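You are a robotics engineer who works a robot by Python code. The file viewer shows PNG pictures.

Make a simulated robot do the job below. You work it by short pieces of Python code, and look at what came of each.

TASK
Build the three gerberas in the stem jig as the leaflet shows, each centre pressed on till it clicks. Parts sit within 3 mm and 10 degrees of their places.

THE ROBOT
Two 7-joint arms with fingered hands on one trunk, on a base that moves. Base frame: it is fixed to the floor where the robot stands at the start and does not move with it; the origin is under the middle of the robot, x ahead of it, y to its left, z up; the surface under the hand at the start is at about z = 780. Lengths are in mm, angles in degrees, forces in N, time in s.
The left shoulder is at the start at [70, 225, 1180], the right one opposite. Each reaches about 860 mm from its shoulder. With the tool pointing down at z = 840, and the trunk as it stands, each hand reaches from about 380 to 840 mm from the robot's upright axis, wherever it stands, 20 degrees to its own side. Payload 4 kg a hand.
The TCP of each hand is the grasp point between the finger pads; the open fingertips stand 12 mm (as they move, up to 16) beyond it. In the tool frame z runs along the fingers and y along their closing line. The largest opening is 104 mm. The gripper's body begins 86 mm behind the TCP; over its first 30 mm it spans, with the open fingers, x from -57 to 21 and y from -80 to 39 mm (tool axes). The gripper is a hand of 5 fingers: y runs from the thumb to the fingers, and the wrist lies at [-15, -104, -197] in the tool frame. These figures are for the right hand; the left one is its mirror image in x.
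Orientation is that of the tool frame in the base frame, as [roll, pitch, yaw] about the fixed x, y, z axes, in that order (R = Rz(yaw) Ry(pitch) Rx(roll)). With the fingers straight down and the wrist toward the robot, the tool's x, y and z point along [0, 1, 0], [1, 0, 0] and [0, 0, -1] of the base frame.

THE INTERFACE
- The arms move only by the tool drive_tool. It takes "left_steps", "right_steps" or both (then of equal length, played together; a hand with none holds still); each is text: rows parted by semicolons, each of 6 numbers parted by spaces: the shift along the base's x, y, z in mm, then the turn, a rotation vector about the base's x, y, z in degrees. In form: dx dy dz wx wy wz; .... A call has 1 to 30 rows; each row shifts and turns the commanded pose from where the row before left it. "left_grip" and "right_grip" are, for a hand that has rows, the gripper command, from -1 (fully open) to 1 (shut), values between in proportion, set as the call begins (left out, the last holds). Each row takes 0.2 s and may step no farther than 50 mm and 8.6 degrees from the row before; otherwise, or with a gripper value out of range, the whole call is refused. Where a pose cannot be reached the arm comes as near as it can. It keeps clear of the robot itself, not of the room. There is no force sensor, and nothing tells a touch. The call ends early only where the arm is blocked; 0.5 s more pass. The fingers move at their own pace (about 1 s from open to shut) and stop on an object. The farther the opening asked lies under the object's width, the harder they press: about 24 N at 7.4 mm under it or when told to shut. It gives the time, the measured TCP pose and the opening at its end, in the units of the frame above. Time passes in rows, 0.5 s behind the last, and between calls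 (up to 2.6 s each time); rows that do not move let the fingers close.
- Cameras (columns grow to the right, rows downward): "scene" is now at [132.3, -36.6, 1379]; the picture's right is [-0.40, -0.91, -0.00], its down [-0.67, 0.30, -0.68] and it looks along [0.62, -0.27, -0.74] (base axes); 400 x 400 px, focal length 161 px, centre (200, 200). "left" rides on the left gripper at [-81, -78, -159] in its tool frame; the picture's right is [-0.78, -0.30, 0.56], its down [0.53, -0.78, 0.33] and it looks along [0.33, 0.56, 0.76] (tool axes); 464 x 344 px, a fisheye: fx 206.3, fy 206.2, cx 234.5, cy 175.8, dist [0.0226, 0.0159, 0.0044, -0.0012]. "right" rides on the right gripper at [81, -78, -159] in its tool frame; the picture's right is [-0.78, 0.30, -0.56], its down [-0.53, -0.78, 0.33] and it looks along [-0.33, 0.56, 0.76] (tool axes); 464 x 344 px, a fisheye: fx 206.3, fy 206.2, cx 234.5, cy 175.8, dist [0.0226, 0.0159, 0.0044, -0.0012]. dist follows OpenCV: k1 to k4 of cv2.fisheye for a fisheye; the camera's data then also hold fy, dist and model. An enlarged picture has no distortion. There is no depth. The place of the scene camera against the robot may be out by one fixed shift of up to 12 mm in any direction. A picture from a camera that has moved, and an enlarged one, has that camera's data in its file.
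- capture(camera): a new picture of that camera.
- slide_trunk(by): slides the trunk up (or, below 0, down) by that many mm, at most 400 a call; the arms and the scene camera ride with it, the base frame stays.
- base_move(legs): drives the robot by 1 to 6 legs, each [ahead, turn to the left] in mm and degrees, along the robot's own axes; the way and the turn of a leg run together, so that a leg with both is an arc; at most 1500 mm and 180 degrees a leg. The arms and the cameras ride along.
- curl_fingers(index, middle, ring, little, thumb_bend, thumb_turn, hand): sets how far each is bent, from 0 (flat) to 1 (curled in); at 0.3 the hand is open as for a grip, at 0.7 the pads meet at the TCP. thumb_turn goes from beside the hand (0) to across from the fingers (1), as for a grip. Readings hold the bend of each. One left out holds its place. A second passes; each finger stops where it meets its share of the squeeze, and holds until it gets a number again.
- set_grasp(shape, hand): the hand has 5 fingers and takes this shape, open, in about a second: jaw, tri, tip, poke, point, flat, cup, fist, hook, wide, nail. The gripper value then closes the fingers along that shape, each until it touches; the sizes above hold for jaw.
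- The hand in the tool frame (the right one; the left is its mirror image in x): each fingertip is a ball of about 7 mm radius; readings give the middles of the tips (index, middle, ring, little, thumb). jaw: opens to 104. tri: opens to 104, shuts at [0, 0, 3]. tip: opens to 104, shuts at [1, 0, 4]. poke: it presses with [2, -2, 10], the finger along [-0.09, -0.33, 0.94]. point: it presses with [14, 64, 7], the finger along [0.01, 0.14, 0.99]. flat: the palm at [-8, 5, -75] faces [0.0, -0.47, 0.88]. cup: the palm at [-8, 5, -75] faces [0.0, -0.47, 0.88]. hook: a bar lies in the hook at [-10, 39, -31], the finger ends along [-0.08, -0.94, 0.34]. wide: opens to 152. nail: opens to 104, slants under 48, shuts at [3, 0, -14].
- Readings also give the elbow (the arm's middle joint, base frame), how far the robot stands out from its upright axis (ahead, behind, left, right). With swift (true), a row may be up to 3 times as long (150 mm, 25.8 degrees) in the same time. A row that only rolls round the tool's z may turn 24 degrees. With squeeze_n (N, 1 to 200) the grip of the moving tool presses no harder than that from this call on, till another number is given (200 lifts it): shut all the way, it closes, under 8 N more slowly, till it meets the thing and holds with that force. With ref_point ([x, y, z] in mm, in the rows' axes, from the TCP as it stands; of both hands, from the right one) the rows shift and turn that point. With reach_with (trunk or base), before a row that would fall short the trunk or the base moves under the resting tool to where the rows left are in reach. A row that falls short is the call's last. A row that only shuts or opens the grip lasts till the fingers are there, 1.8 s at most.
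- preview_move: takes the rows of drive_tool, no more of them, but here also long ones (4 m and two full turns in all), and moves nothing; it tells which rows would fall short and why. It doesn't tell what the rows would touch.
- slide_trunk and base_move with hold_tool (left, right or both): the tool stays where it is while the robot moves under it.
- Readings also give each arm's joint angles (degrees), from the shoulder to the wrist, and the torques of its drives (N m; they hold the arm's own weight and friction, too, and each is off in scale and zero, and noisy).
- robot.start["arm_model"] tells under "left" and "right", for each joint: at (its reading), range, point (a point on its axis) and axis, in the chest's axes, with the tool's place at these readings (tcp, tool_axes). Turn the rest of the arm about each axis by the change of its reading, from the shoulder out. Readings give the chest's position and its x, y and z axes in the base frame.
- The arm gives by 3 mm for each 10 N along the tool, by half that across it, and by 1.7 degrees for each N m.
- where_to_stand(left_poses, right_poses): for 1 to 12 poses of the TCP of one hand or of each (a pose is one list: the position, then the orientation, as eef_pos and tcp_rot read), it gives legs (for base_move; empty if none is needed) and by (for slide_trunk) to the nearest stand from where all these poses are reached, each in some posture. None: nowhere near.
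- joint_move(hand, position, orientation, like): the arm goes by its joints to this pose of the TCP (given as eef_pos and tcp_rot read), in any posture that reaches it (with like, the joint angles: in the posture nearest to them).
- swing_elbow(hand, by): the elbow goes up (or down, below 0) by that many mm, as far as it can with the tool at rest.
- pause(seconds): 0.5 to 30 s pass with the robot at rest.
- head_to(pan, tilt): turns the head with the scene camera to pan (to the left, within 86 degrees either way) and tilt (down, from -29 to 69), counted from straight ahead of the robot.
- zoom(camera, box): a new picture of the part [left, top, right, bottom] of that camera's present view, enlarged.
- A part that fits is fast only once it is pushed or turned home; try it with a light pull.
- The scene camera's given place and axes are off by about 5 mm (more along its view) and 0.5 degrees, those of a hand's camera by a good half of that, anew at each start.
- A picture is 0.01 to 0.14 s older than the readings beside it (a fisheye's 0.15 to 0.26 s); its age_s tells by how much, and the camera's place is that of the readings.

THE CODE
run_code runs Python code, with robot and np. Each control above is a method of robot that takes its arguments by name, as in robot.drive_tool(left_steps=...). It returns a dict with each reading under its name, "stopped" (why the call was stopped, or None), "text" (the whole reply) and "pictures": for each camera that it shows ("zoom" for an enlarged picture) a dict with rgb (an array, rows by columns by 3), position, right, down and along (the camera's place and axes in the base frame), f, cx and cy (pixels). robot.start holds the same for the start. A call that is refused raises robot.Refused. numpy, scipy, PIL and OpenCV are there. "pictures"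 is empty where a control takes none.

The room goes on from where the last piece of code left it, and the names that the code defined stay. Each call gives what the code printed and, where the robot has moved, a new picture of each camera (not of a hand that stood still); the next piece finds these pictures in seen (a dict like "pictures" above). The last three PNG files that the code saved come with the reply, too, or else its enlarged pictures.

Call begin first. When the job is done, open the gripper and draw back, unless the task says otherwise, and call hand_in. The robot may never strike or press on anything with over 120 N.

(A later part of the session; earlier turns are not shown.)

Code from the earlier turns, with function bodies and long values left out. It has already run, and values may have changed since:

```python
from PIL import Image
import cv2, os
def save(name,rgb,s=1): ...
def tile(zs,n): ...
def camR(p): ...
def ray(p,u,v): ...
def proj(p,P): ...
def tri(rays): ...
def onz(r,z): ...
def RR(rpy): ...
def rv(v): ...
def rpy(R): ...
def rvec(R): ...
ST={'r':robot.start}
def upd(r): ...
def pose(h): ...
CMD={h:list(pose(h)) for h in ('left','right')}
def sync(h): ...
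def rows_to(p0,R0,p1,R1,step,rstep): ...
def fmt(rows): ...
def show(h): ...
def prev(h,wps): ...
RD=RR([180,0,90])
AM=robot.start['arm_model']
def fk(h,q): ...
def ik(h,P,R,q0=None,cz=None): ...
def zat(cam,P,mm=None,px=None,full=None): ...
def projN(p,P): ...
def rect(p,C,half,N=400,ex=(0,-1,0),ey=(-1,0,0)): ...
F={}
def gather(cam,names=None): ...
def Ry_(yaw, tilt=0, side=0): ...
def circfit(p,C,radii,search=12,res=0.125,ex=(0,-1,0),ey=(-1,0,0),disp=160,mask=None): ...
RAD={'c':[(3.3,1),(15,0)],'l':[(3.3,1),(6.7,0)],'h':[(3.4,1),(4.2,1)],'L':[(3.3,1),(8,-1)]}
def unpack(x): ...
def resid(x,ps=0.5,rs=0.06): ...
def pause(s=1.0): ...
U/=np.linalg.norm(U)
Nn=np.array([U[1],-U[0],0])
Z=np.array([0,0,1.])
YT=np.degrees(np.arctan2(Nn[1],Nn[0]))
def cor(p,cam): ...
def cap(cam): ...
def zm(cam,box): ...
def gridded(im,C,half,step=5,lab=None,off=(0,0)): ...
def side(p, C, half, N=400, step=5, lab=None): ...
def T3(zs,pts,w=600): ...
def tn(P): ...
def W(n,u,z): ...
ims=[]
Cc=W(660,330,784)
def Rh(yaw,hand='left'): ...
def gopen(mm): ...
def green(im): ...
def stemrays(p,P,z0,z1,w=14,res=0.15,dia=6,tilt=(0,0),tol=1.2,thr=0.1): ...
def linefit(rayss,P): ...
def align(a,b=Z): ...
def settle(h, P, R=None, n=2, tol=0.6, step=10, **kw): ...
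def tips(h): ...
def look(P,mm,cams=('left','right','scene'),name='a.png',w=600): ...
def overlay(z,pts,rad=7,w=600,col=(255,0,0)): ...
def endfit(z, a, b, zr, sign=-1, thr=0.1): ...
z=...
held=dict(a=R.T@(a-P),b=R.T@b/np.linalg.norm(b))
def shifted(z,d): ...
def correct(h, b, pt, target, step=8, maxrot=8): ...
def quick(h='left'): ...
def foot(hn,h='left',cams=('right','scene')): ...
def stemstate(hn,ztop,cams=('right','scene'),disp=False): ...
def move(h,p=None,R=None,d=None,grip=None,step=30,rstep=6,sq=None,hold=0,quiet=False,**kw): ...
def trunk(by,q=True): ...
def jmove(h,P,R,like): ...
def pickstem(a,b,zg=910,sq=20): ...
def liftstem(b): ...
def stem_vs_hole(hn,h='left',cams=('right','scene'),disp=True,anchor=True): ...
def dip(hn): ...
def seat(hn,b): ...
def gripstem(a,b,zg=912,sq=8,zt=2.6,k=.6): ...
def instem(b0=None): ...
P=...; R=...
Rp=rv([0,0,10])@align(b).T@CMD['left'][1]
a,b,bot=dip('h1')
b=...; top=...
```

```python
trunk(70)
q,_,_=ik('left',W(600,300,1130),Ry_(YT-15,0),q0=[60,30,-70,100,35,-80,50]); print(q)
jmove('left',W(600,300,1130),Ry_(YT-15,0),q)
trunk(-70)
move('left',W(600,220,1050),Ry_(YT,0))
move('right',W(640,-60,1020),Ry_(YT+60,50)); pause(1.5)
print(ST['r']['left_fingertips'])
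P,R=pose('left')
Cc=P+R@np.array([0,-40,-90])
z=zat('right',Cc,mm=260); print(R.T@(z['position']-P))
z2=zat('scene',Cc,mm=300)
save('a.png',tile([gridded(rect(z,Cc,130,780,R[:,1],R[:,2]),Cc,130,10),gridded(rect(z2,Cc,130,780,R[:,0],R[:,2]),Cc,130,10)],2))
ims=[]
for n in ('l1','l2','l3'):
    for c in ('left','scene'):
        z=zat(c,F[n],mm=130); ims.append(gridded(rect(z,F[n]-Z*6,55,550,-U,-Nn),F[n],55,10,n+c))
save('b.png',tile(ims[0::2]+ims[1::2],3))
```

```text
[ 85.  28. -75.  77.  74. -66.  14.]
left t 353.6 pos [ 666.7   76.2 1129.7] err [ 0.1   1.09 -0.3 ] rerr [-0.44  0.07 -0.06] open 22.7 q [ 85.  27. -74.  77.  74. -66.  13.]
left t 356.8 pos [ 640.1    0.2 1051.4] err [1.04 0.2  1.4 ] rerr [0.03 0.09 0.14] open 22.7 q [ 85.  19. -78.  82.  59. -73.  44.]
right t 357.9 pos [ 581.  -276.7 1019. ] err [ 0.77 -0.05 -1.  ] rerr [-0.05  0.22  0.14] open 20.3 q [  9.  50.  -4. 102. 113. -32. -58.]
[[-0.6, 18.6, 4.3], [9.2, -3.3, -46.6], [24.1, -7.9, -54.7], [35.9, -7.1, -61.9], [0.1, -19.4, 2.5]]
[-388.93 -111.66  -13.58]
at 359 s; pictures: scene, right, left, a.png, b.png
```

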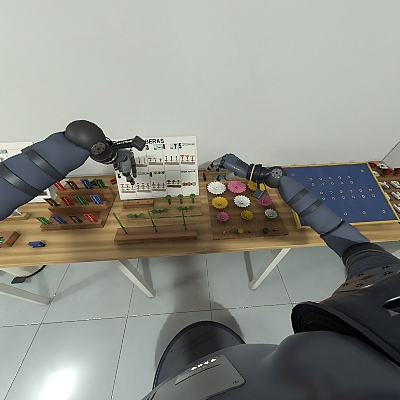

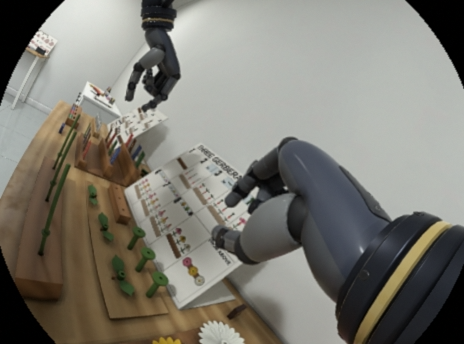

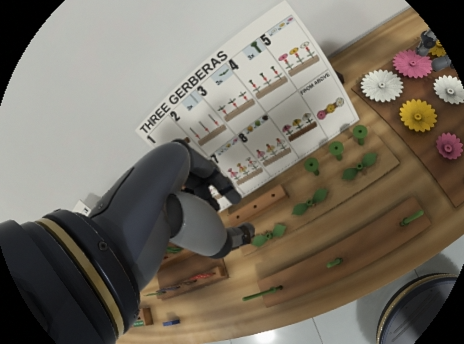

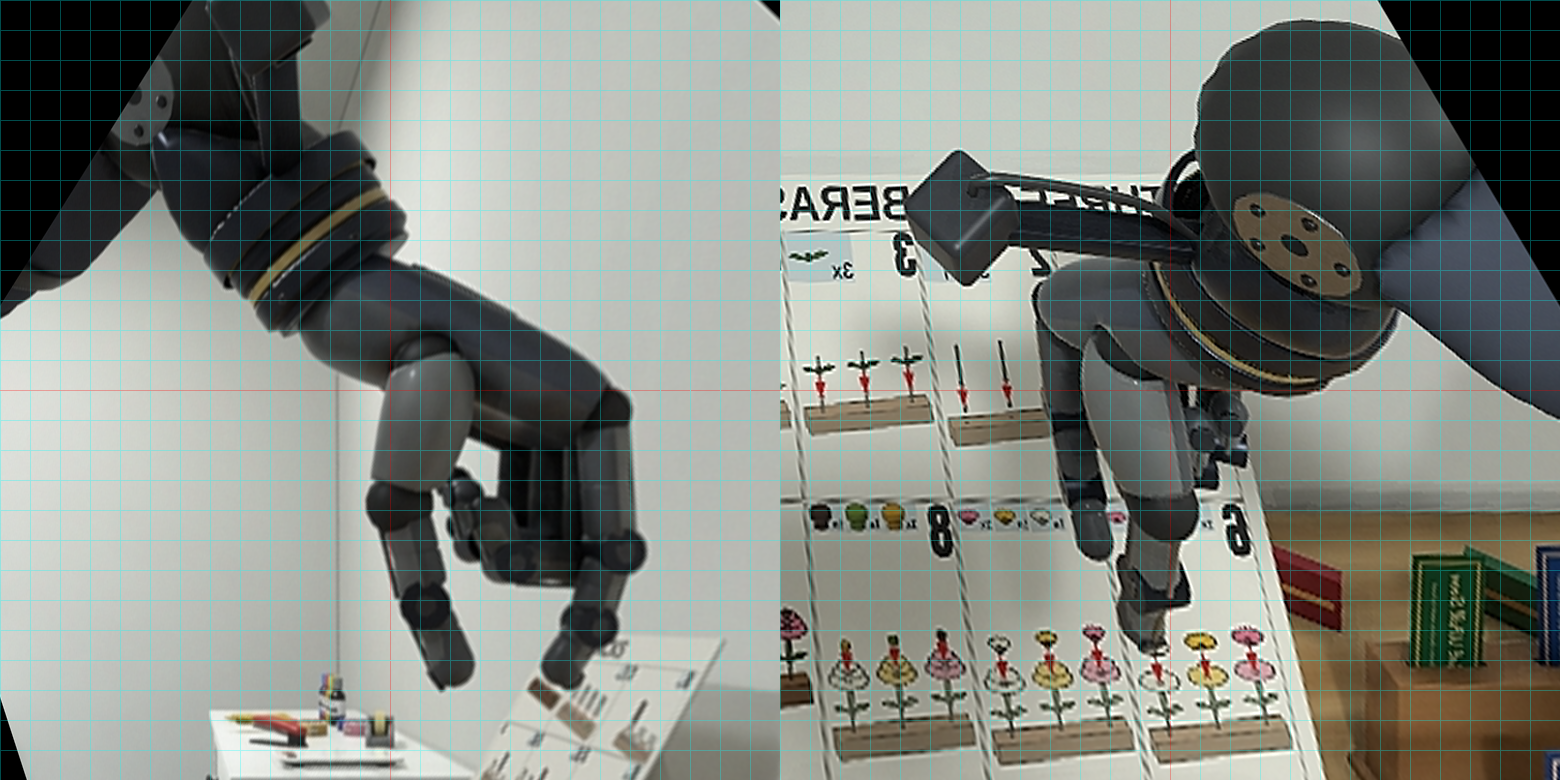

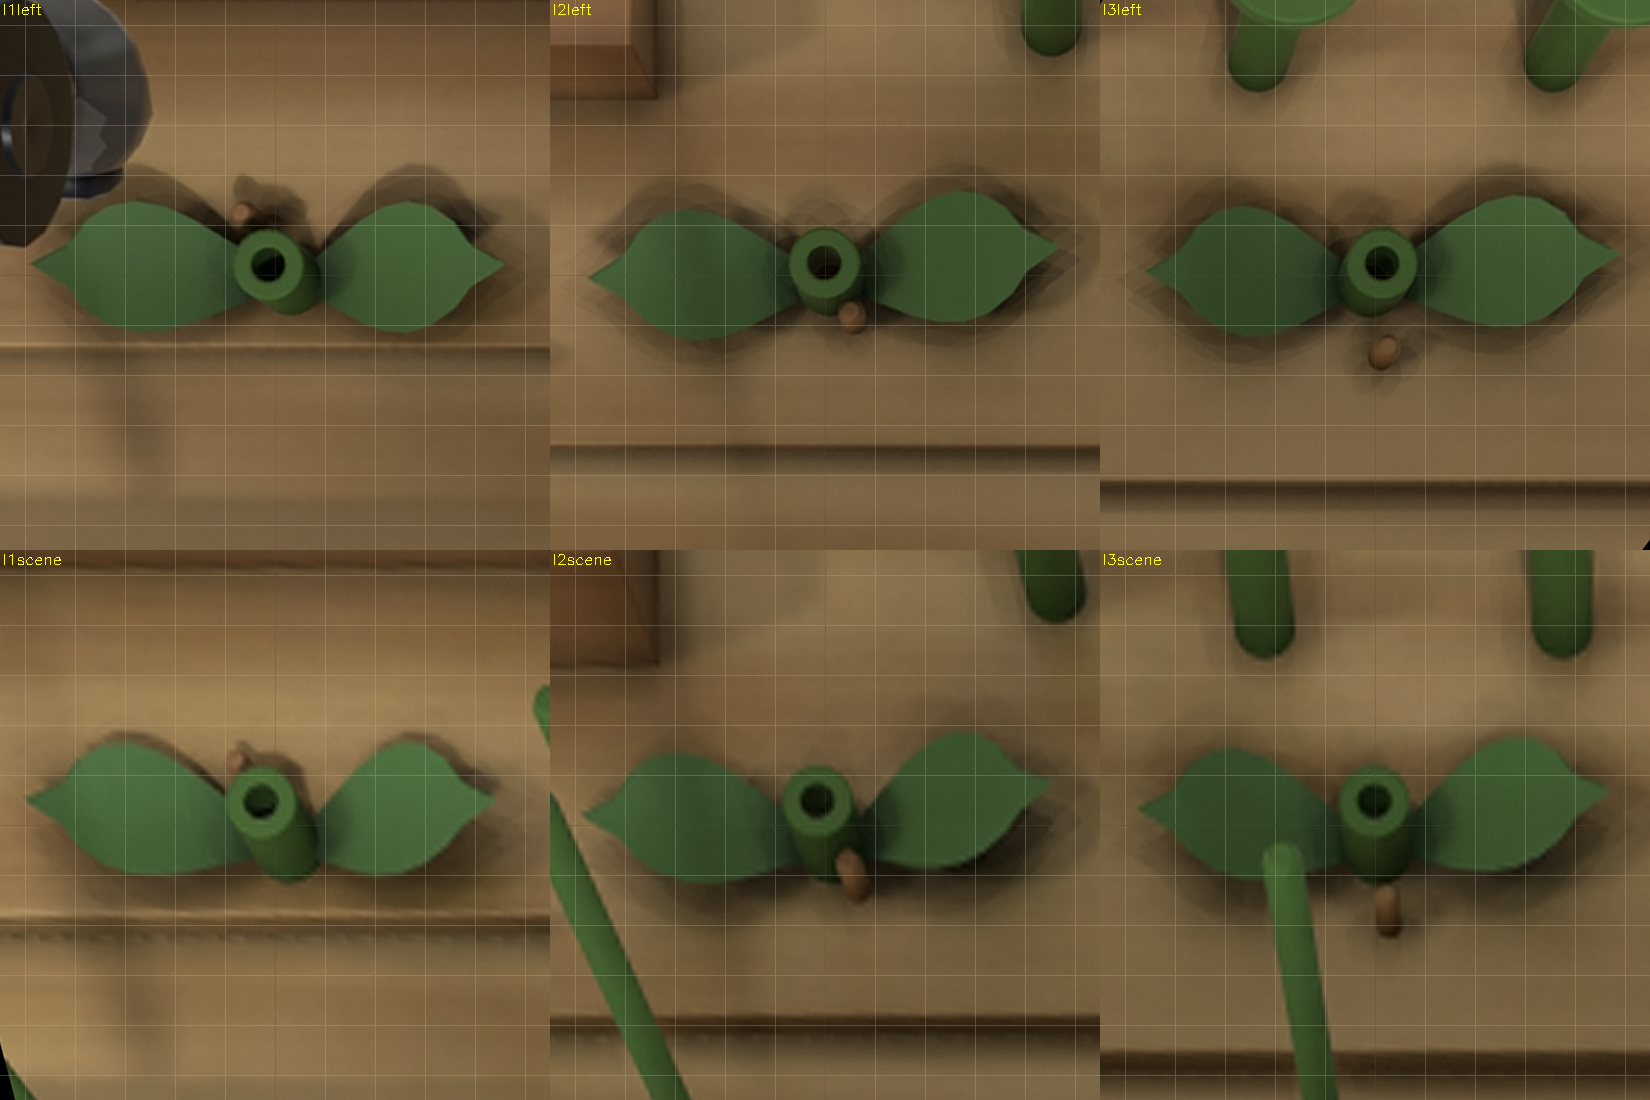

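```python
def chain(pts,sp=6):
    out=[]
    for (a,ra),(b,rb) in zip(pts[:-1],pts[1:]):
        a=np.array(a,float);b=np.array(b,float);n=max(2,int(np.linalg.norm(b-a)/max(sp,min(ra,rb)*0.6))+1)
        out+=[np.r_[a+(b-a)*t,ra+(rb-ra)*t] for t in np.linspace(0,1,n)]
    return out
def handmodel(h,shape='tip',op=22):
    y=op/2+7; k=(y-18.6)
    def fing(x,x0): return chain([((x,y,4.3),7),((x,27+k*.8,-12),8.5),((x0,38+k*.5,-36),8.5),((x0,32,-84),10)])
    def curl(x,z): return chain([((x,28,-80+z*.3),9),((x,22,-35+z),9),((x,2,-33+z),8),((x,-6,-47+z),7.5)])
    tipS=fing(0,8) if shape=='tip' else fing(8.5,9)+fing(-9,-10)
    tipS+=chain([((0,-y,2.5),7.5),((0,-28-k*.8,-18),9),((0,-39-k*.45,-52),11),((0,-28,-80),16),((0,-30,-100),16)])
    S=(curl(-9,0) if shape=='tip' else [])+curl(-27,-5)+curl(-43,-13)
    for x in (5,-18,-42): S+=chain([((x,22,-84),16),((x*.7-4,-20,-108),18),((x*.4-9,-50,-122),22)])
    S+=chain([((-15,-64,-142),35),((-15,-85,-170),35),((-15,-104,-197),44)])
    S+=chain([((15,-80,-160),10),((70,-83,-165),10)])+[np.array([84,-84,-167,21.])]
    S=np.array(tipS+S)
    if h=='left': S[:,0]*=-1
    return S
from scipy.spatial import cKDTree
def cyl(c,r,z0,z1,sp=3):
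    return [c*[1,1,0]+np.array([r*np.cos(t),r*np.sin(t),z]) for z in np.arange(z0,z1+.01,min(sp,max(z1-z0,.1))) for t in np.linspace(0,2*np.pi,max(6,int(2*np.pi*r/sp)),endpoint=False)]
def disc(c,r0,r1,z0,z1,sp=3):
    return [p for s in np.linspace(0,1,max(2,int((r1-r0)/sp))) for p in cyl(c,r0+(r1-r0)*s,z0+(z1-z0)*s,z0+(z1-z0)*s,sp)]
def boxtop(n0,n1,u0,u1,z,sp=5): return [W(n,u,z) for n in np.arange(n0,n1+.1,sp) for u in np.arange(u0,u1+.1,sp)]
OB={}
for k in '123':
    OB['stem'+k]=cyl(F['h'+k],5,820,960)
    OB['c'+k]=disc(F['c'+k],1,15,837,837)+disc(F['c'+k],6,15,823,834)+cyl(F['c'+k],6,785,823)
    OB['l'+k]=[F['l'+k]*[1,1,0]+W(s*w,sg*r,786+r*.3) for r,w in ((8,3),(11,5),(14,7.5),(18,10),(22,12),(27,13),(32,12),(37,9),(42,4),(47,0)) for s in np.linspace(-1,1,7) for sg in (1,-1)]
for k,(dn,du) in zip('123',((12,7),(-8,-5.5),(-15.5,-2))): OB['peg'+k]=cyl(F['l'+k]+W(dn,du,0),2.5,785,791,2)+[F['l'+k]+W(dn,du,-6)]
OB['rack']=boxtop(695,725,219,370,816)
OB['jig']=boxtop(494,555,8,356,820)
OB['leaflet']=[W(762+(z-782)*.53,u,z) for z in np.arange(782,1060,6) for u in np.arange(-12,410,6)]
OB['cards']=boxtop(590,680,440,700,870,8)+boxtop(680,760,440,700,905,8)+boxtop(760,830,440,700,940,8)
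for n in ('Lw','Lp','Ly'): OB[n]=disc(F[n],8,52,801,806)+disc(F[n],1,8,808,808)
for n in ('My','Mw','Mp'): OB[n]=disc(F[n],8,41,800,811)+disc(F[n],1,8,808,808)
for n in ('Sp','Sy','Sw'): OB[n]=disc(F[n],8,28,800,815)+disc(F[n],1,8,808,808)
_T={}
def tree(n):
    if n not in _T or _T[n][0] is not OB[n]: _T[n]=(OB[n],cKDTree(np.array(OB[n])))
    return _T[n][1]
def clear(h,P,R,S,skip=(),elbow=None):
    C_=P+S[:,:3]@R.T; r=S[:,3]
    wr=P+R@np.array([15 if h=='left' else -15,-104,-197])
    if elbow is not None:
        C_=np.vstack([C_,wr+np.linspace(0.05,0.7,10)[:,None]*(elbow-wr)]); r=np.r_[r,np.linspace(38,52,10)]
    out={n:float((tree(n).query(C_)[0]-r).min()) for n in OB if n not in skip}
    out['table']=float((C_[:,2]-r).min()-785)
    return out
def elbow_of(h,q,cz=None):
    m=AM[h]; T=np.eye(4)
    for i in range(3):
        a=np.array(m['axis'][i]); a=a/np.linalg.norm(a); c=np.array(m['point'][i])
        Ri=rv(a*(q[i]-m['at'][i])); Ti=np.eye(4); Ti[:3,:3]=Ri; Ti[:3,3]=c-Ri@c; T=T@Ti
    return T[:3,:3]@np.array(m['point'][3])+T[:3,3]+ST['r']['chest position']
def Rl_(h,yaw,lean=0,tilt=0):
    # yaw from the table normal; lean>0: hand leans to its little-finger side; tilt>0: fingers point forward
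    return rv([0,0,YT+yaw])@rv([0,-tilt,0])@rv([-lean if h=='left' else lean,0,0])@RD
def worst(c,k=4): return [(n,round(v,1)) for n,v in sorted(c.items(),key=lambda x:x[1])[:k]]
for ln in ('l1','l2','l3'):
  for h in ('left','right'):
    S1=handmodel(h,op=22); res=[]
    for yaw in range(-90,91,5):
        if yaw*(1 if h=='right' else -1)<-30: continue
        for lean in (-20,-10,0,10,20,30):
            R=Rl_(h,yaw,lean); P=F[ln]-Z*2.8-R[:,2]*3.4
            c=clear(h,P,R,S1); soft={n:c.pop(n) for n in list(c) if n in(ln,'peg'+ln[1],'table')}
            res.append((min(min(c.values()),6+4*min(soft.values())),yaw,lean,worst(c,2),worst(soft,2)))
    res.sort(key=lambda x:-x[0]); print(ln,h)
    for r_ in res[:4]: print('   ',round(r_[0],1),r_[1:])
```

```text
l1 left
    17.7 (-10, 10, [('stem1', 17.7), ('rack', 18.0)], [('table', 3.0), ('peg1', 3.3)])
    16.7 (-15, 10, [('stem1', 16.7), ('rack', 18.6)], [('table', 3.0), ('peg1', 4.3)])
    16.0 (-5, 30, [('rack', 16.0), ('stem1', 18.2)], [('peg1', 2.5), ('table', 3.1)])
    15.7 (-10, 20, [('stem1', 15.7), ('rack', 17.1)], [('table', 3.1), ('peg1', 3.4)])
l1 right
    15.8 (-15, 20, [('stem1', 15.8), ('rack', 19.8)], [('table', 3.1), ('peg1', 4.0)])
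    15.7 (-30, -10, [('rack', 15.7), ('stem1', 28.6)], [('table', 3.0), ('l1', 3.5)])
    15.2 (-25, -10, [('rack', 15.2), ('stem1', 21.3)], [('table', 3.0), ('l1', 4.8)])
    14.4 (-5, -20, [('rack', 14.4), ('stem1', 15.7)], [('peg1', 2.4), ('table', 3.1)])
l2 left
    14.8 (0, 10, [('rack', 14.8), ('stem2', 21.2)], [('table', 3.1), ('peg2', 3.5)])
    14.6 (10, 20, [('stem1', 14.9), ('rack', 15.8)], [('peg2', 2.2), ('table', 3.2)])
    13.1 (10, -10, [('stem2', 13.1), ('c1', 14.5)], [('peg2', 2.0), ('table', 3.1)])
    13.0 (-5, 10, [('rack', 13.0), ('c1', 19.7)], [('table', 3.1), ('peg2', 4.1)])
l2 right
    18.6 (-30, -20, [('c1', 21.8), ('rack', 28.4)], [('table', 3.2), ('l2', 3.5)])
    18.6 (-25, -20, [('c1', 22.3), ('rack', 24.9)], [('table', 3.2), ('l2', 4.7)])
    18.6 (-20, -20, [('rack', 21.6), ('c1', 22.0)], [('table', 3.2), ('l2', 6.0)])
    18.5 (-25, -10, [('c1', 20.5), ('rack', 30.8)], [('table', 3.1), ('l2', 4.8)])
l3 left
    3.2 (25, -20, [('c2', 3.2), ('c3', 6.6)], [('peg3', -0.6), ('table', 3.2)])
    2.4 (-40, -10, [('c3', 2.4), ('stem3', 4.4)], [('l3', 1.5), ('table', 3.1)])
    1.1 (-45, -20, [('stem3', 1.1), ('c3', 10.5)], [('l3', 0.3), ('table', 3.2)])
    0.9 (-40, -20, [('stem3', 0.9), ('c3', 6.9)], [('l3', 1.6), ('table', 3.2)])
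l3 right
    6.0 (-25, 0, [('c3', 6.0), ('c2', 9.1)], [('peg3', 2.0), ('table', 3.1)])
    5.8 (-20, 0, [('c2', 5.8), ('c3', 9.0)], [('peg3', 1.0), ('table', 3.1)])
    5.0 (40, -10, [('c2', 5.0), ('stem3', 8.1)], [('l3', 1.5), ('peg3', 1.7)])
    4.9 (-30, -10, [('c2', 4.9), ('c3', 8.0)], [('peg3', 3.1), ('table', 3.1)])
at 359 s; pictures: none, as the robot has not moved
```

```python
def pathclear(h,P0,R0,P1,R1,S,skip=(),n=12):
    best={}; w=rvec(R1@R0.T); q=ST['r'][h+'_joint angles']
    for t in np.linspace(0,1,n):
        P=P0+(P1-P0)*t; R=rv(w*t)@R0
        if t in (0,1) or abs(t-.5)<.05: q=ik(h,P,R,q0=q)[0]; el=elbow_of(h,q)
        c=clear(h,P,R,S,skip,el)
        for k,v in c.items(): best[k]=min(best.get(k,1e9),v)
    return worst(best,5)
h='left'; Rg=Rl_(h,-12,20); Pg=F['l1']-Z*3.6-Rg[:,2]*3.4+Rg[:,1]*0.5
print(ik(h,Pg,Rg), pathclear(h,Pg+Z*200,Rg,Pg,Rg,handmodel(h)))
move('right',W(640,-50,930),Ry_(YT+60,45),quiet=True)
move(h,Pg+Z*220,Rg,quiet=True); move(h,Pg+Z*60); settle(h,Pg+Z*22)
def hubfit(z,C,kind='l',search=4,disp=450):
    return circfit(z,C,RAD[kind],search=search,res=0.1,disp=disp)
z=zat(h,F['l1'],mm=60); H,sc,d=hubfit(z,F['l1']); print(tn(H-F['l1']),sc)
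zs=look(F['l1']+Z*10,80); save('b.png',d)
```

```text
(array([ 61.,   6., -51.,  25.,  83., -50., -29.]), 0.0, 23) [('table', 2.3), ('peg1', 3.9), ('l1', 7.5), ('stem1', 14.5), ('rack', 16.3)]
left t 363.4 pos [701.9  61.8 858. ] err [-0.94 -0.12 -0.31] rerr [0.02 0.21 0.07] open 22.7 q [ 65.  14. -65.  41.  89. -51. -14.]
left at [638.96 299.47 819.9 ] miss [ 0.4  -0.62 -0.41] rerr [0.15 0.24 0.03] open 22.7 q [ 63.  10. -63.  32.  90. -49. -22.] elb [ 253.  375. 1072.]
[-0.46 -0.65  0.  ] 0.24053996801376343
at 365 s; pictures: scene, right, left, a.png, b.png
```

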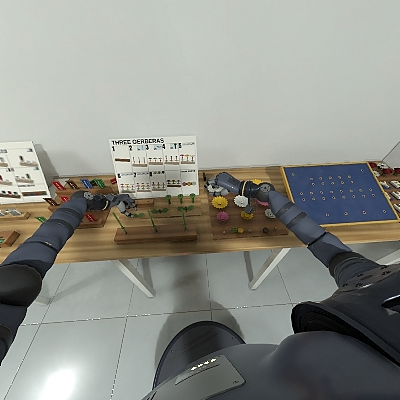

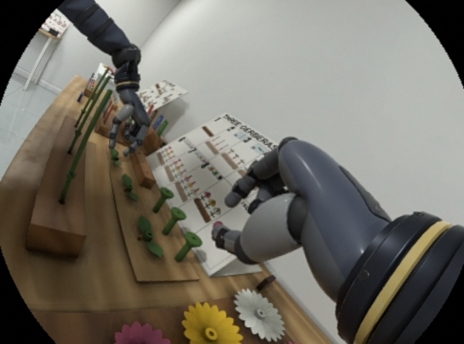

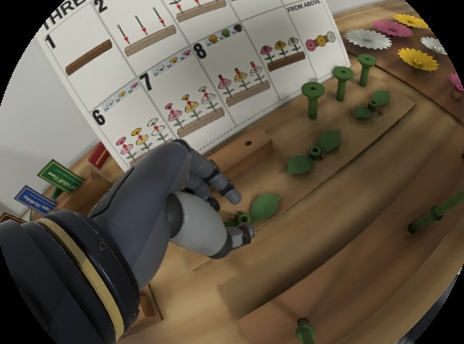

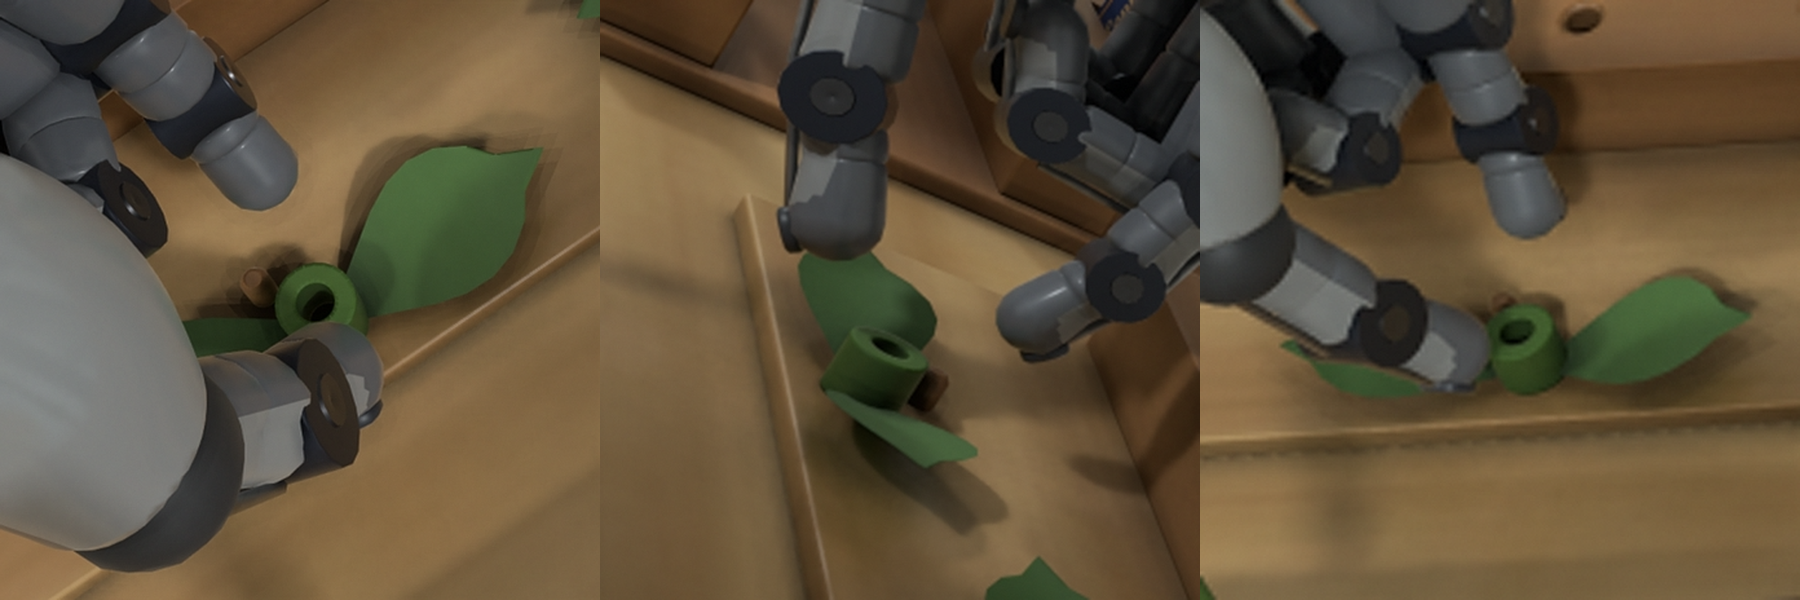

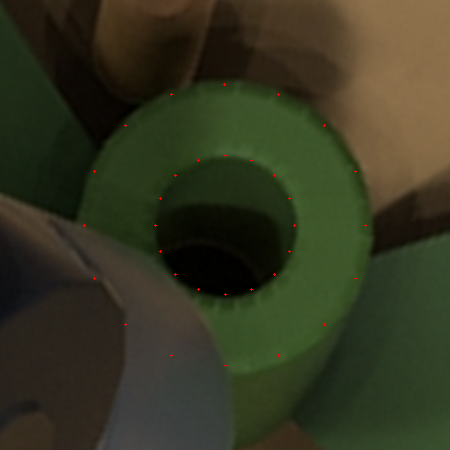

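```python
Pg=Pg+(H-F['l1'])*0.7
settle(h,Pg,step=6)
zs=look(F['l1'],70,name='b.png')
move(h,grip=1,sq=5,hold=8,quiet=True); pause(1); print(ST['r'][h+'_fingertips'],ST['r'][h+'_opening'])
move(h,d=Z*20,step=6,quiet=True); pause(1); print(ST['r'][h+'_fingertips'],ST['r'][h+'_opening'])
zs=look(F['l1']+Z*18,100)
```

```text
left at [637.59 300.03 798.  ] miss [-0.66  0.39 -0.31] rerr [0.15 0.24 0.03] open 22.4 q [ 62.   7. -61.  25.  92. -48. -28.] elb [ 260.  361. 1068.]
[[-0.2, 12.2, 4.4], [8.6, -3.5, -55.7], [24.7, -5.8, -63.7], [36.9, -6.0, -68.5], [-0.4, -11.4, 3.4]] 9.2
[[-0.2, 12.2, 4.4], [8.6, -3.5, -55.7], [24.7, -5.8, -63.7], [36.9, -6.0, -68.5], [-0.4, -11.4, 3.4]] 9.2
at 373 s; pictures: scene, left, b.png, a.png
```

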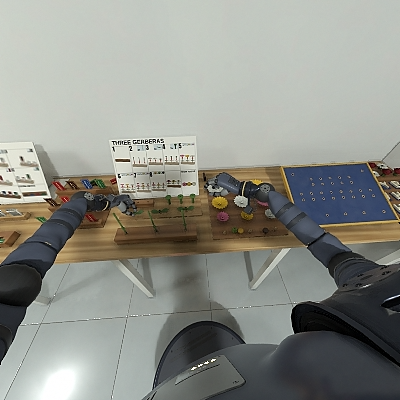

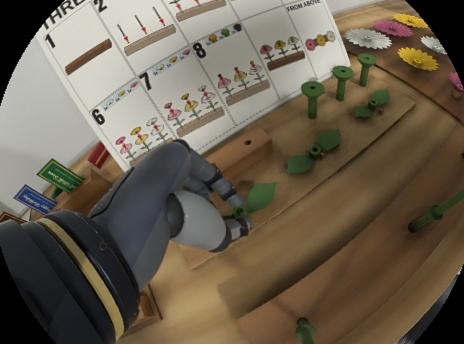

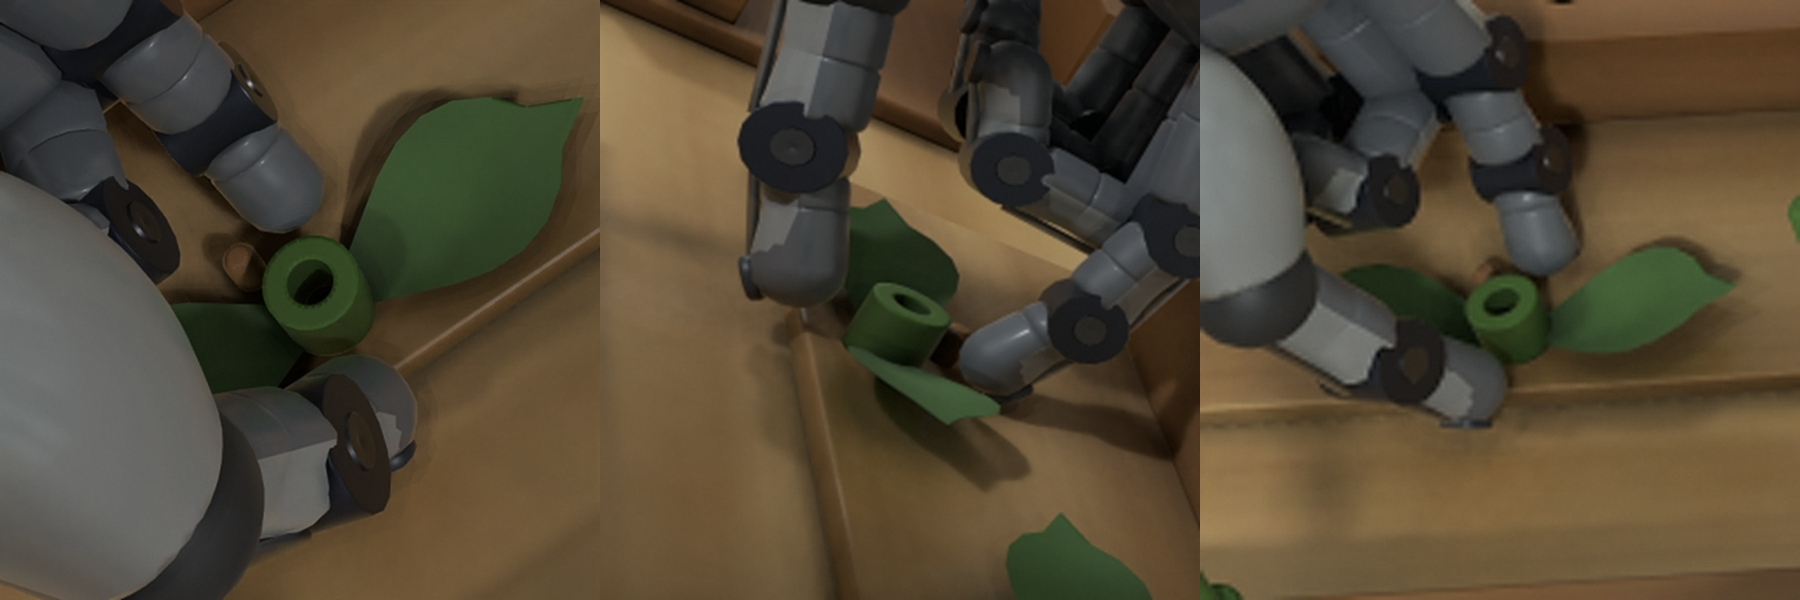

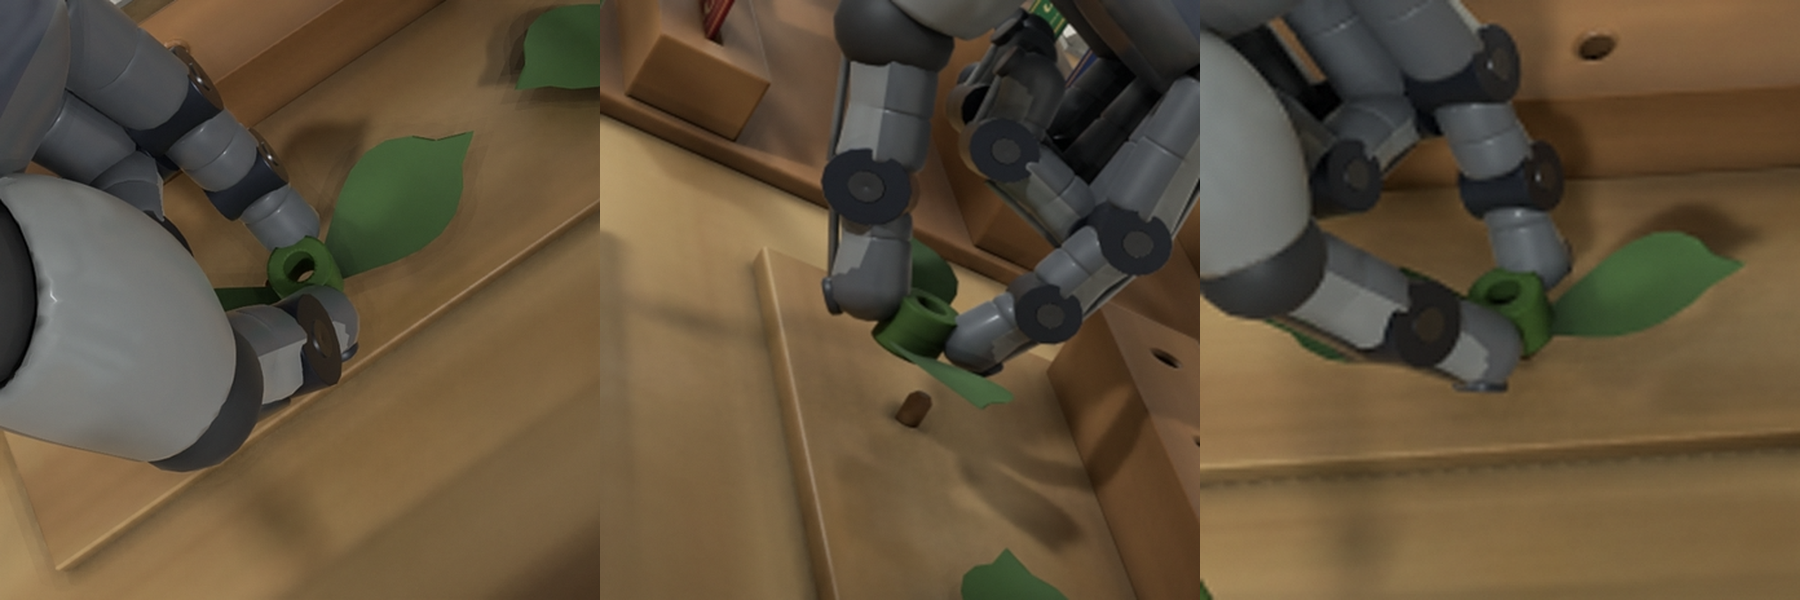

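```python
P,R=pose(h); held=dict(c=R.T@(F['l1']+Z*20-P))
move('right',W(570,-30,935),Ry_(YT+65,48),quiet=True)
move(h,d=Z*185,step=20,quiet=True)
TOP={k:F['h'+k]*[1,1,0]+Z*959 for k in '123'}
settle(h,TOP['1']+Z*(14+14)-CMD[h][1]@held['c'],step=20); pause(0.5)
def sides(Cc,half,cams=('left','right','scene'),step=2,N=600,name='a.png',mm=None):
    zs=[zat(c,Cc,mm=mm or half*2.6) for c in cams]; ims=[];exs=[]
    for z in zs:
        im,ex=side(z,Cc,half,N,step); ims.append(im); d=Cc-z['position']
        print(z['cam'],'ex',tn(ex)[:2],'elev %.0f dist %.0f'%(np.degrees(np.arctan2(-d[2],np.hypot(*d[:2]))),np.linalg.norm(d)))
    save(name,tile(ims,len(ims))); return zs
zs=sides(TOP['1']+Z*12,30)
```

```text
left at [525.23 306.97 987.7 ] miss [-0.25 -0.05  0.72] rerr [0.1  0.16 0.07] open 9.1 q [ 69.  41. -67.  88.  84. -58.  16.] elb [ 149.  513. 1127.]
left ex [ 0.05 -1.  ] elev 68 dist 213
right ex [ 0.98 -0.2 ] elev 2 dist 466
scene ex [ 0.62 -0.79] elev 42 dist 651
at 379 s; pictures: scene, right, left, a.png
```

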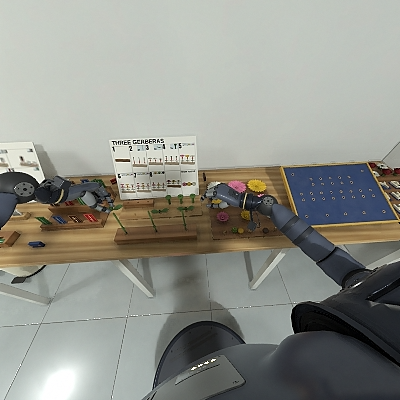

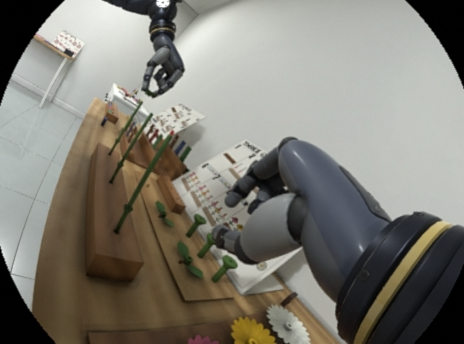

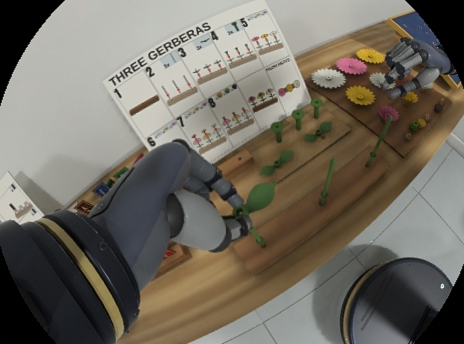

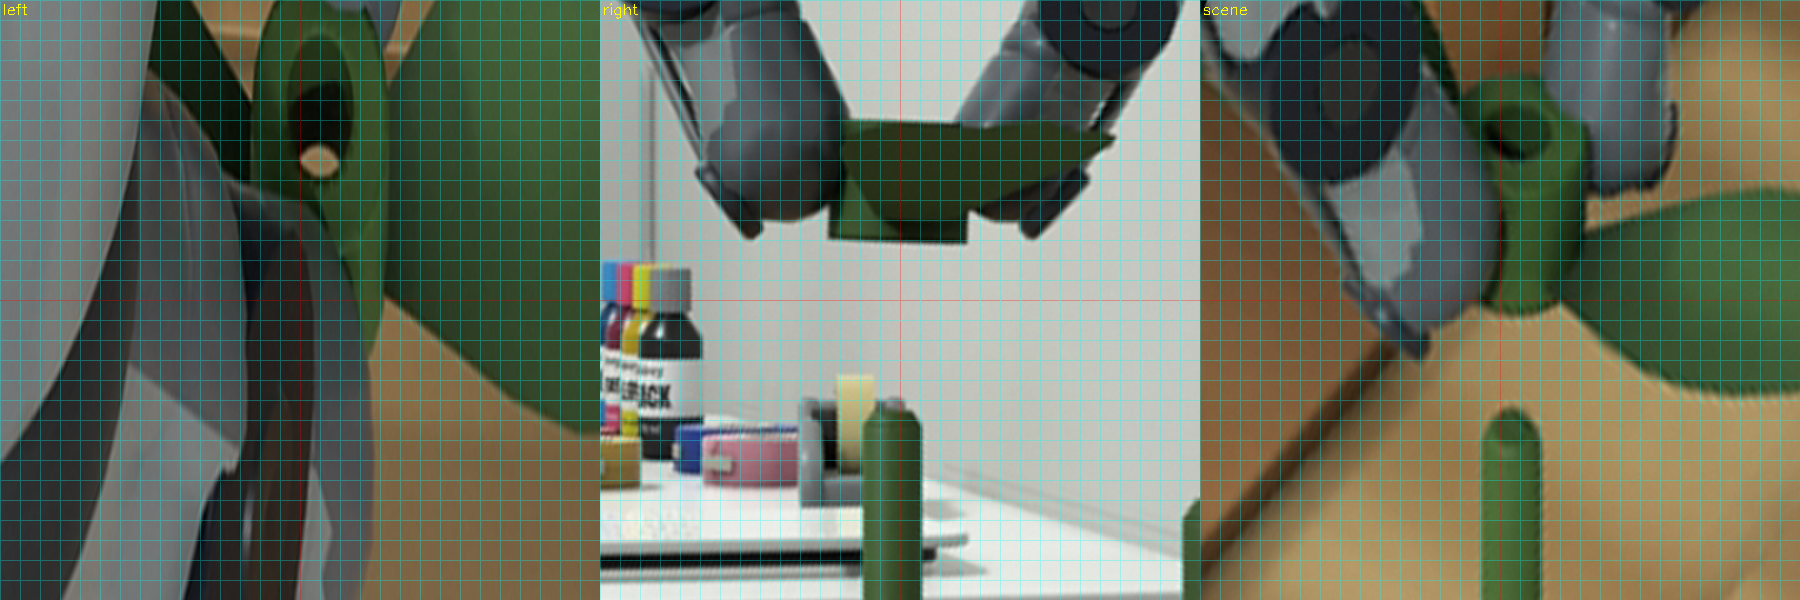

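```python
def solve2(zs,Cc,offs):
    A=[];bb=[]
    for z,o in zip(zs,offs):
        if o is None: continue
        d=Cc-z['position']; d[2]=0; d/=np.linalg.norm(d); A.append([d[1],-d[0]]); bb.append(o)
    return np.r_[np.linalg.lstsq(np.array(A),np.array(bb),rcond=None)[0],0]
def leafhead(z,Ctop,disp=None):
    im=rect(z,Ctop-Z*1,60,600,-U,-Nn); g=cv2.GaussianBlur(green(im),(0,0),1.5)>0.15
    yy,xx=np.nonzero(g); r=np.hypot(xx-300,yy-300)/5; out=[]
    for s in (-1,1):
        m=((xx-300)*s>0)&(r<52)&(np.abs(yy-300)<np.abs(xx-300)*0.9)
        if m.sum()==0: out.append(None); continue
        k=np.argmax(r*m); out.append((round(float(r[k]),1),round(float(np.degrees(np.arctan(-(yy[k]-300)/(xx[k]-300)))),1)))
    return out,gridded(im,Ctop,60,10)
e=solve2(zs,TOP['1'],[None,0.55,0.8]); t=solve2(zs,TOP['1'],[None,0.035,0]); print(tn(e),tn(t))
z=zat('left',pose(h)[0],mm=130); Ht,sc,d=hubfit(z,TOP['1']+Z*29); print(tn(Ht-TOP['1']),sc)
o,im=leafhead(z,Ht); print(o); save('b.png',im)
```

```text
[ 0.42 -0.69  0.  ] [0.04 0.03 0.  ]
[ 1.29 -1.92 29.  ] 0.20126914978027344
[(18.5, -18.2), (52.0, 19.6)]
at 379 s; pictures: b.png
```

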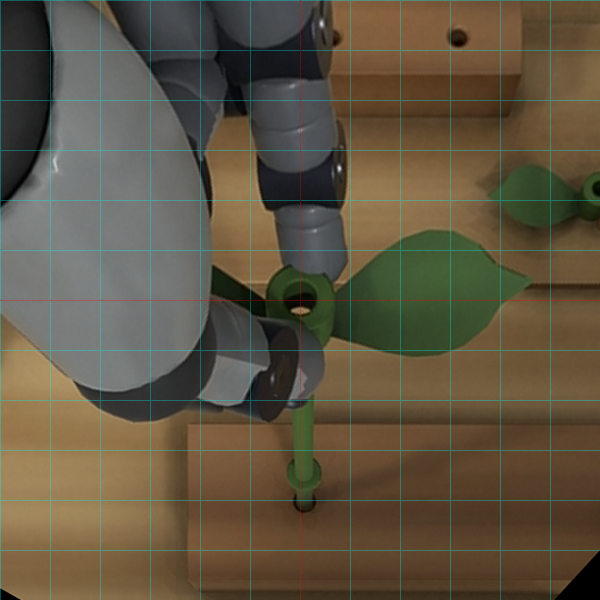

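```python
def adjust(h,pt,d=np.zeros(3),tilt=None,yaw=0,step=5):
    # turn about the point pt to undo tilt, add yaw, and shift by d
    P,R=pose(h); Q=rv([0,0,yaw])@(align(np.r_[tilt[:2],1]).T if tilt is not None else np.eye(3))
    move(h,CMD[h][0]+(pt+Q@(P-pt)-P)+d,Q@CMD[h][1],step=step,rstep=2,quiet=True); pause(0.8)
adjust(h,TOP['1']+Z*17,-e-Z*14,t*0.8,-4)
zs=sides(TOP['1']+Z*3,15,step=1,mm=45)
```

```text
left ex [ 0.02 -1.  ] elev 65 dist 208
right ex [ 0.98 -0.2 ] elev 3 dist 467
scene ex [ 0.62 -0.79] elev 43 dist 657
at 381 s; pictures: scene, left, a.png
```

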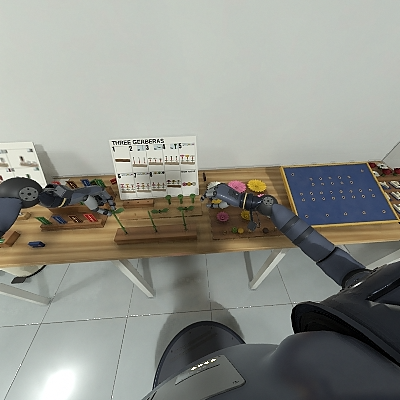

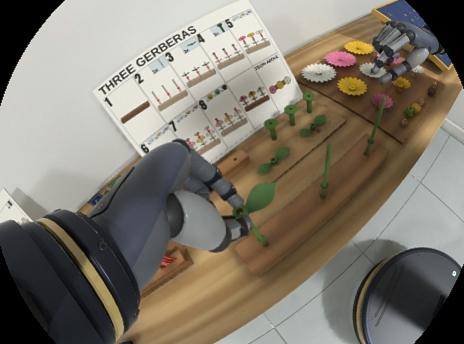

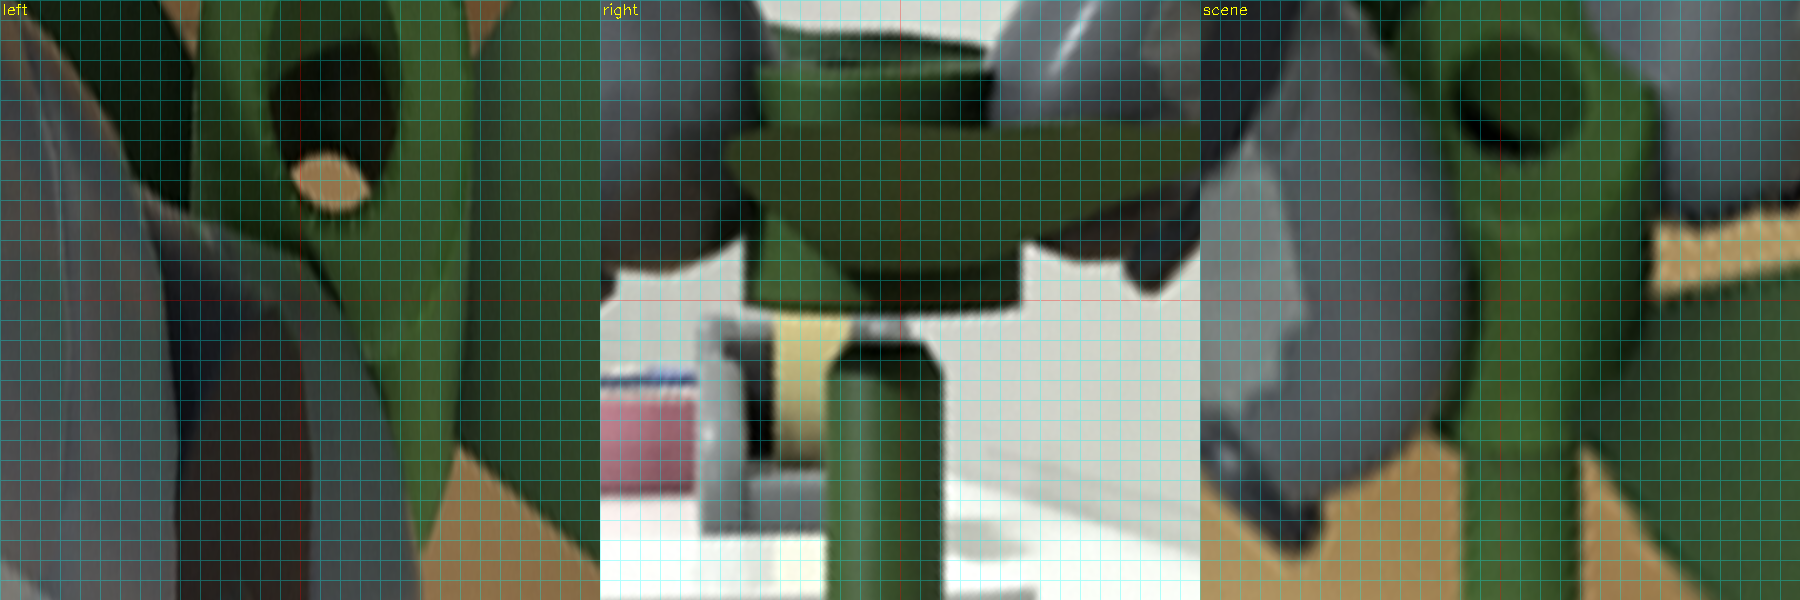

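```python
print(ST['r'][h+'_joint torques'])
move(h,d=-Z*12,step=2.5,quiet=True); pause(0.5); print(ST['r'][h+'_joint torques'])
zs=sides(TOP['1']-Z*3,20,step=2)
P,R=pose(h); S_=handmodel(h,op=10); S_=S_[S_[:,2]<-20]
for dz in (30,50,70,80,87): print(dz,worst(clear(h,P-Z*dz,R,S_),3))
```

```text
[15.84, -0.15, 7.65, 1.29, 0.16, 0.89, -0.11]
[15.83, -0.07, 7.69, 1.31, 0.15, 0.92, -0.1]
left ex [ 0.02 -1.  ] elev 64 dist 203
right ex [ 0.98 -0.2 ] elev 4 dist 467
scene ex [ 0.62 -0.79] elev 43 dist 661
30 [('stem1', 6.8), ('stem2', 111.7), ('cards', 120.5)]
50 [('stem1', 6.8), ('jig', 102.8), ('cards', 107.0)]
70 [('stem1', 6.8), ('jig', 82.8), ('cards', 95.5)]
80 [('stem1', 6.8), ('jig', 72.8), ('cards', 90.7)]
87 [('stem1', 5.8), ('jig', 65.8), ('cards', 87.9)]
at 383 s; pictures: scene, left, a.png
```

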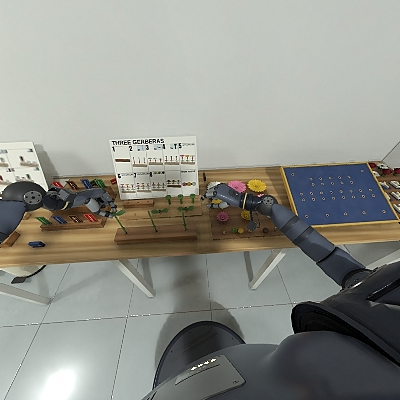

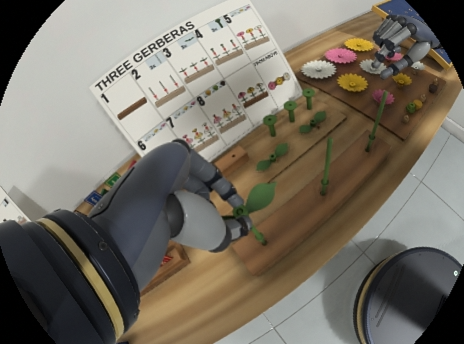

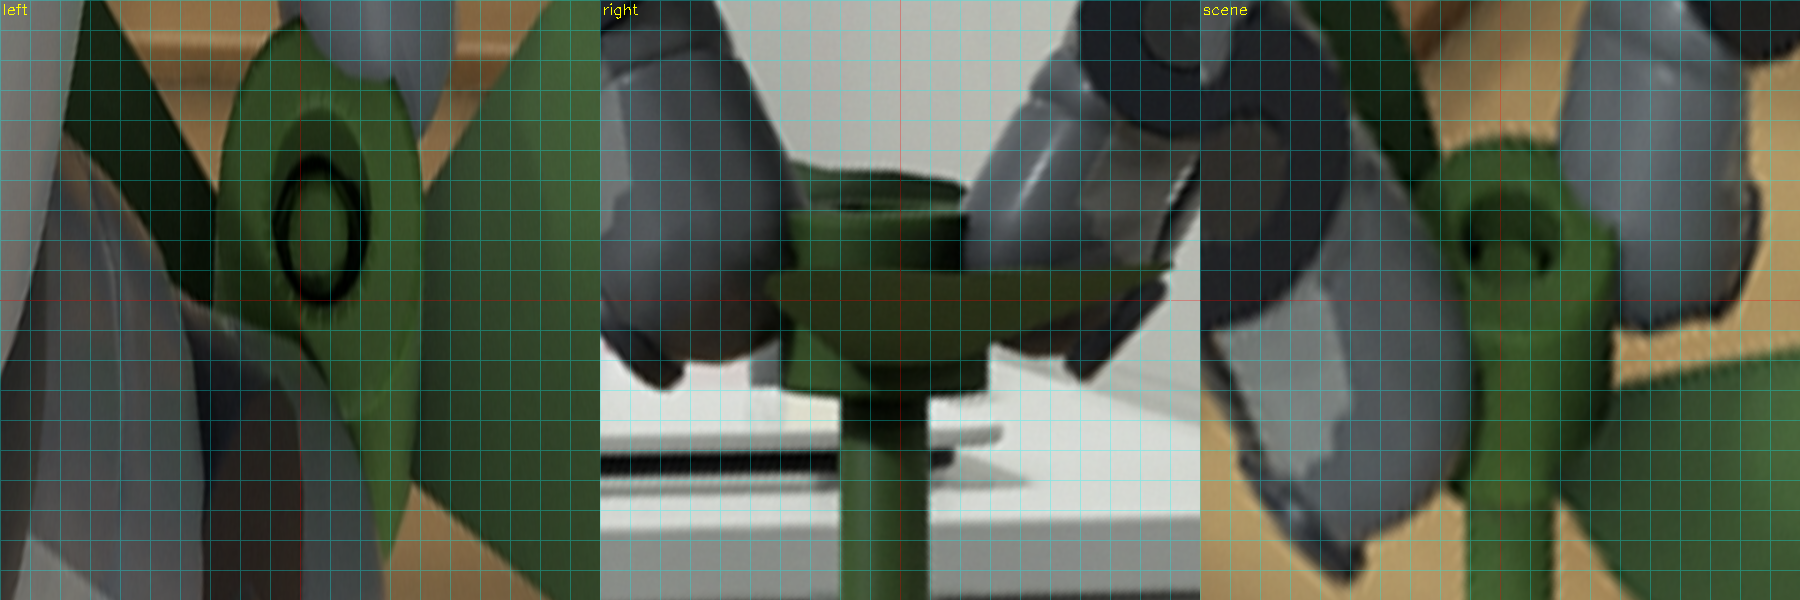

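```python
move(h,d=W(0,0.5,-40),step=8,quiet=True); print(ST['r'][h+'_joint torques'])
move(h,d=W(0,0.5,-41),step=8,quiet=True); pause(0.6); print(ST['r'][h+'_joint torques'])
Cc=F['h1']*[1,1,0]+Z*868
zs=sides(Cc,20,step=2)
z=zat('left',pose(h)[0],mm=130); o,im=leafhead(z,Cc+Z*12); print(o); save('b.png',im)
```

```text
[15.54, -0.03, 7.73, 1.52, 0.12, 0.94, -0.08]
[15.92, 0.85, 7.17, 1.69, 0.17, 0.83, -0.06]
left ex [ 0.02 -1.  ] elev 65 dist 209
right ex [ 0.98 -0.2 ] elev 14 dist 481
scene ex [ 0.62 -0.79] elev 48 dist 724
[(17.2, -21.2), (46.6, 0.5)]
at 386 s; pictures: scene, left, a.png, b.png
```

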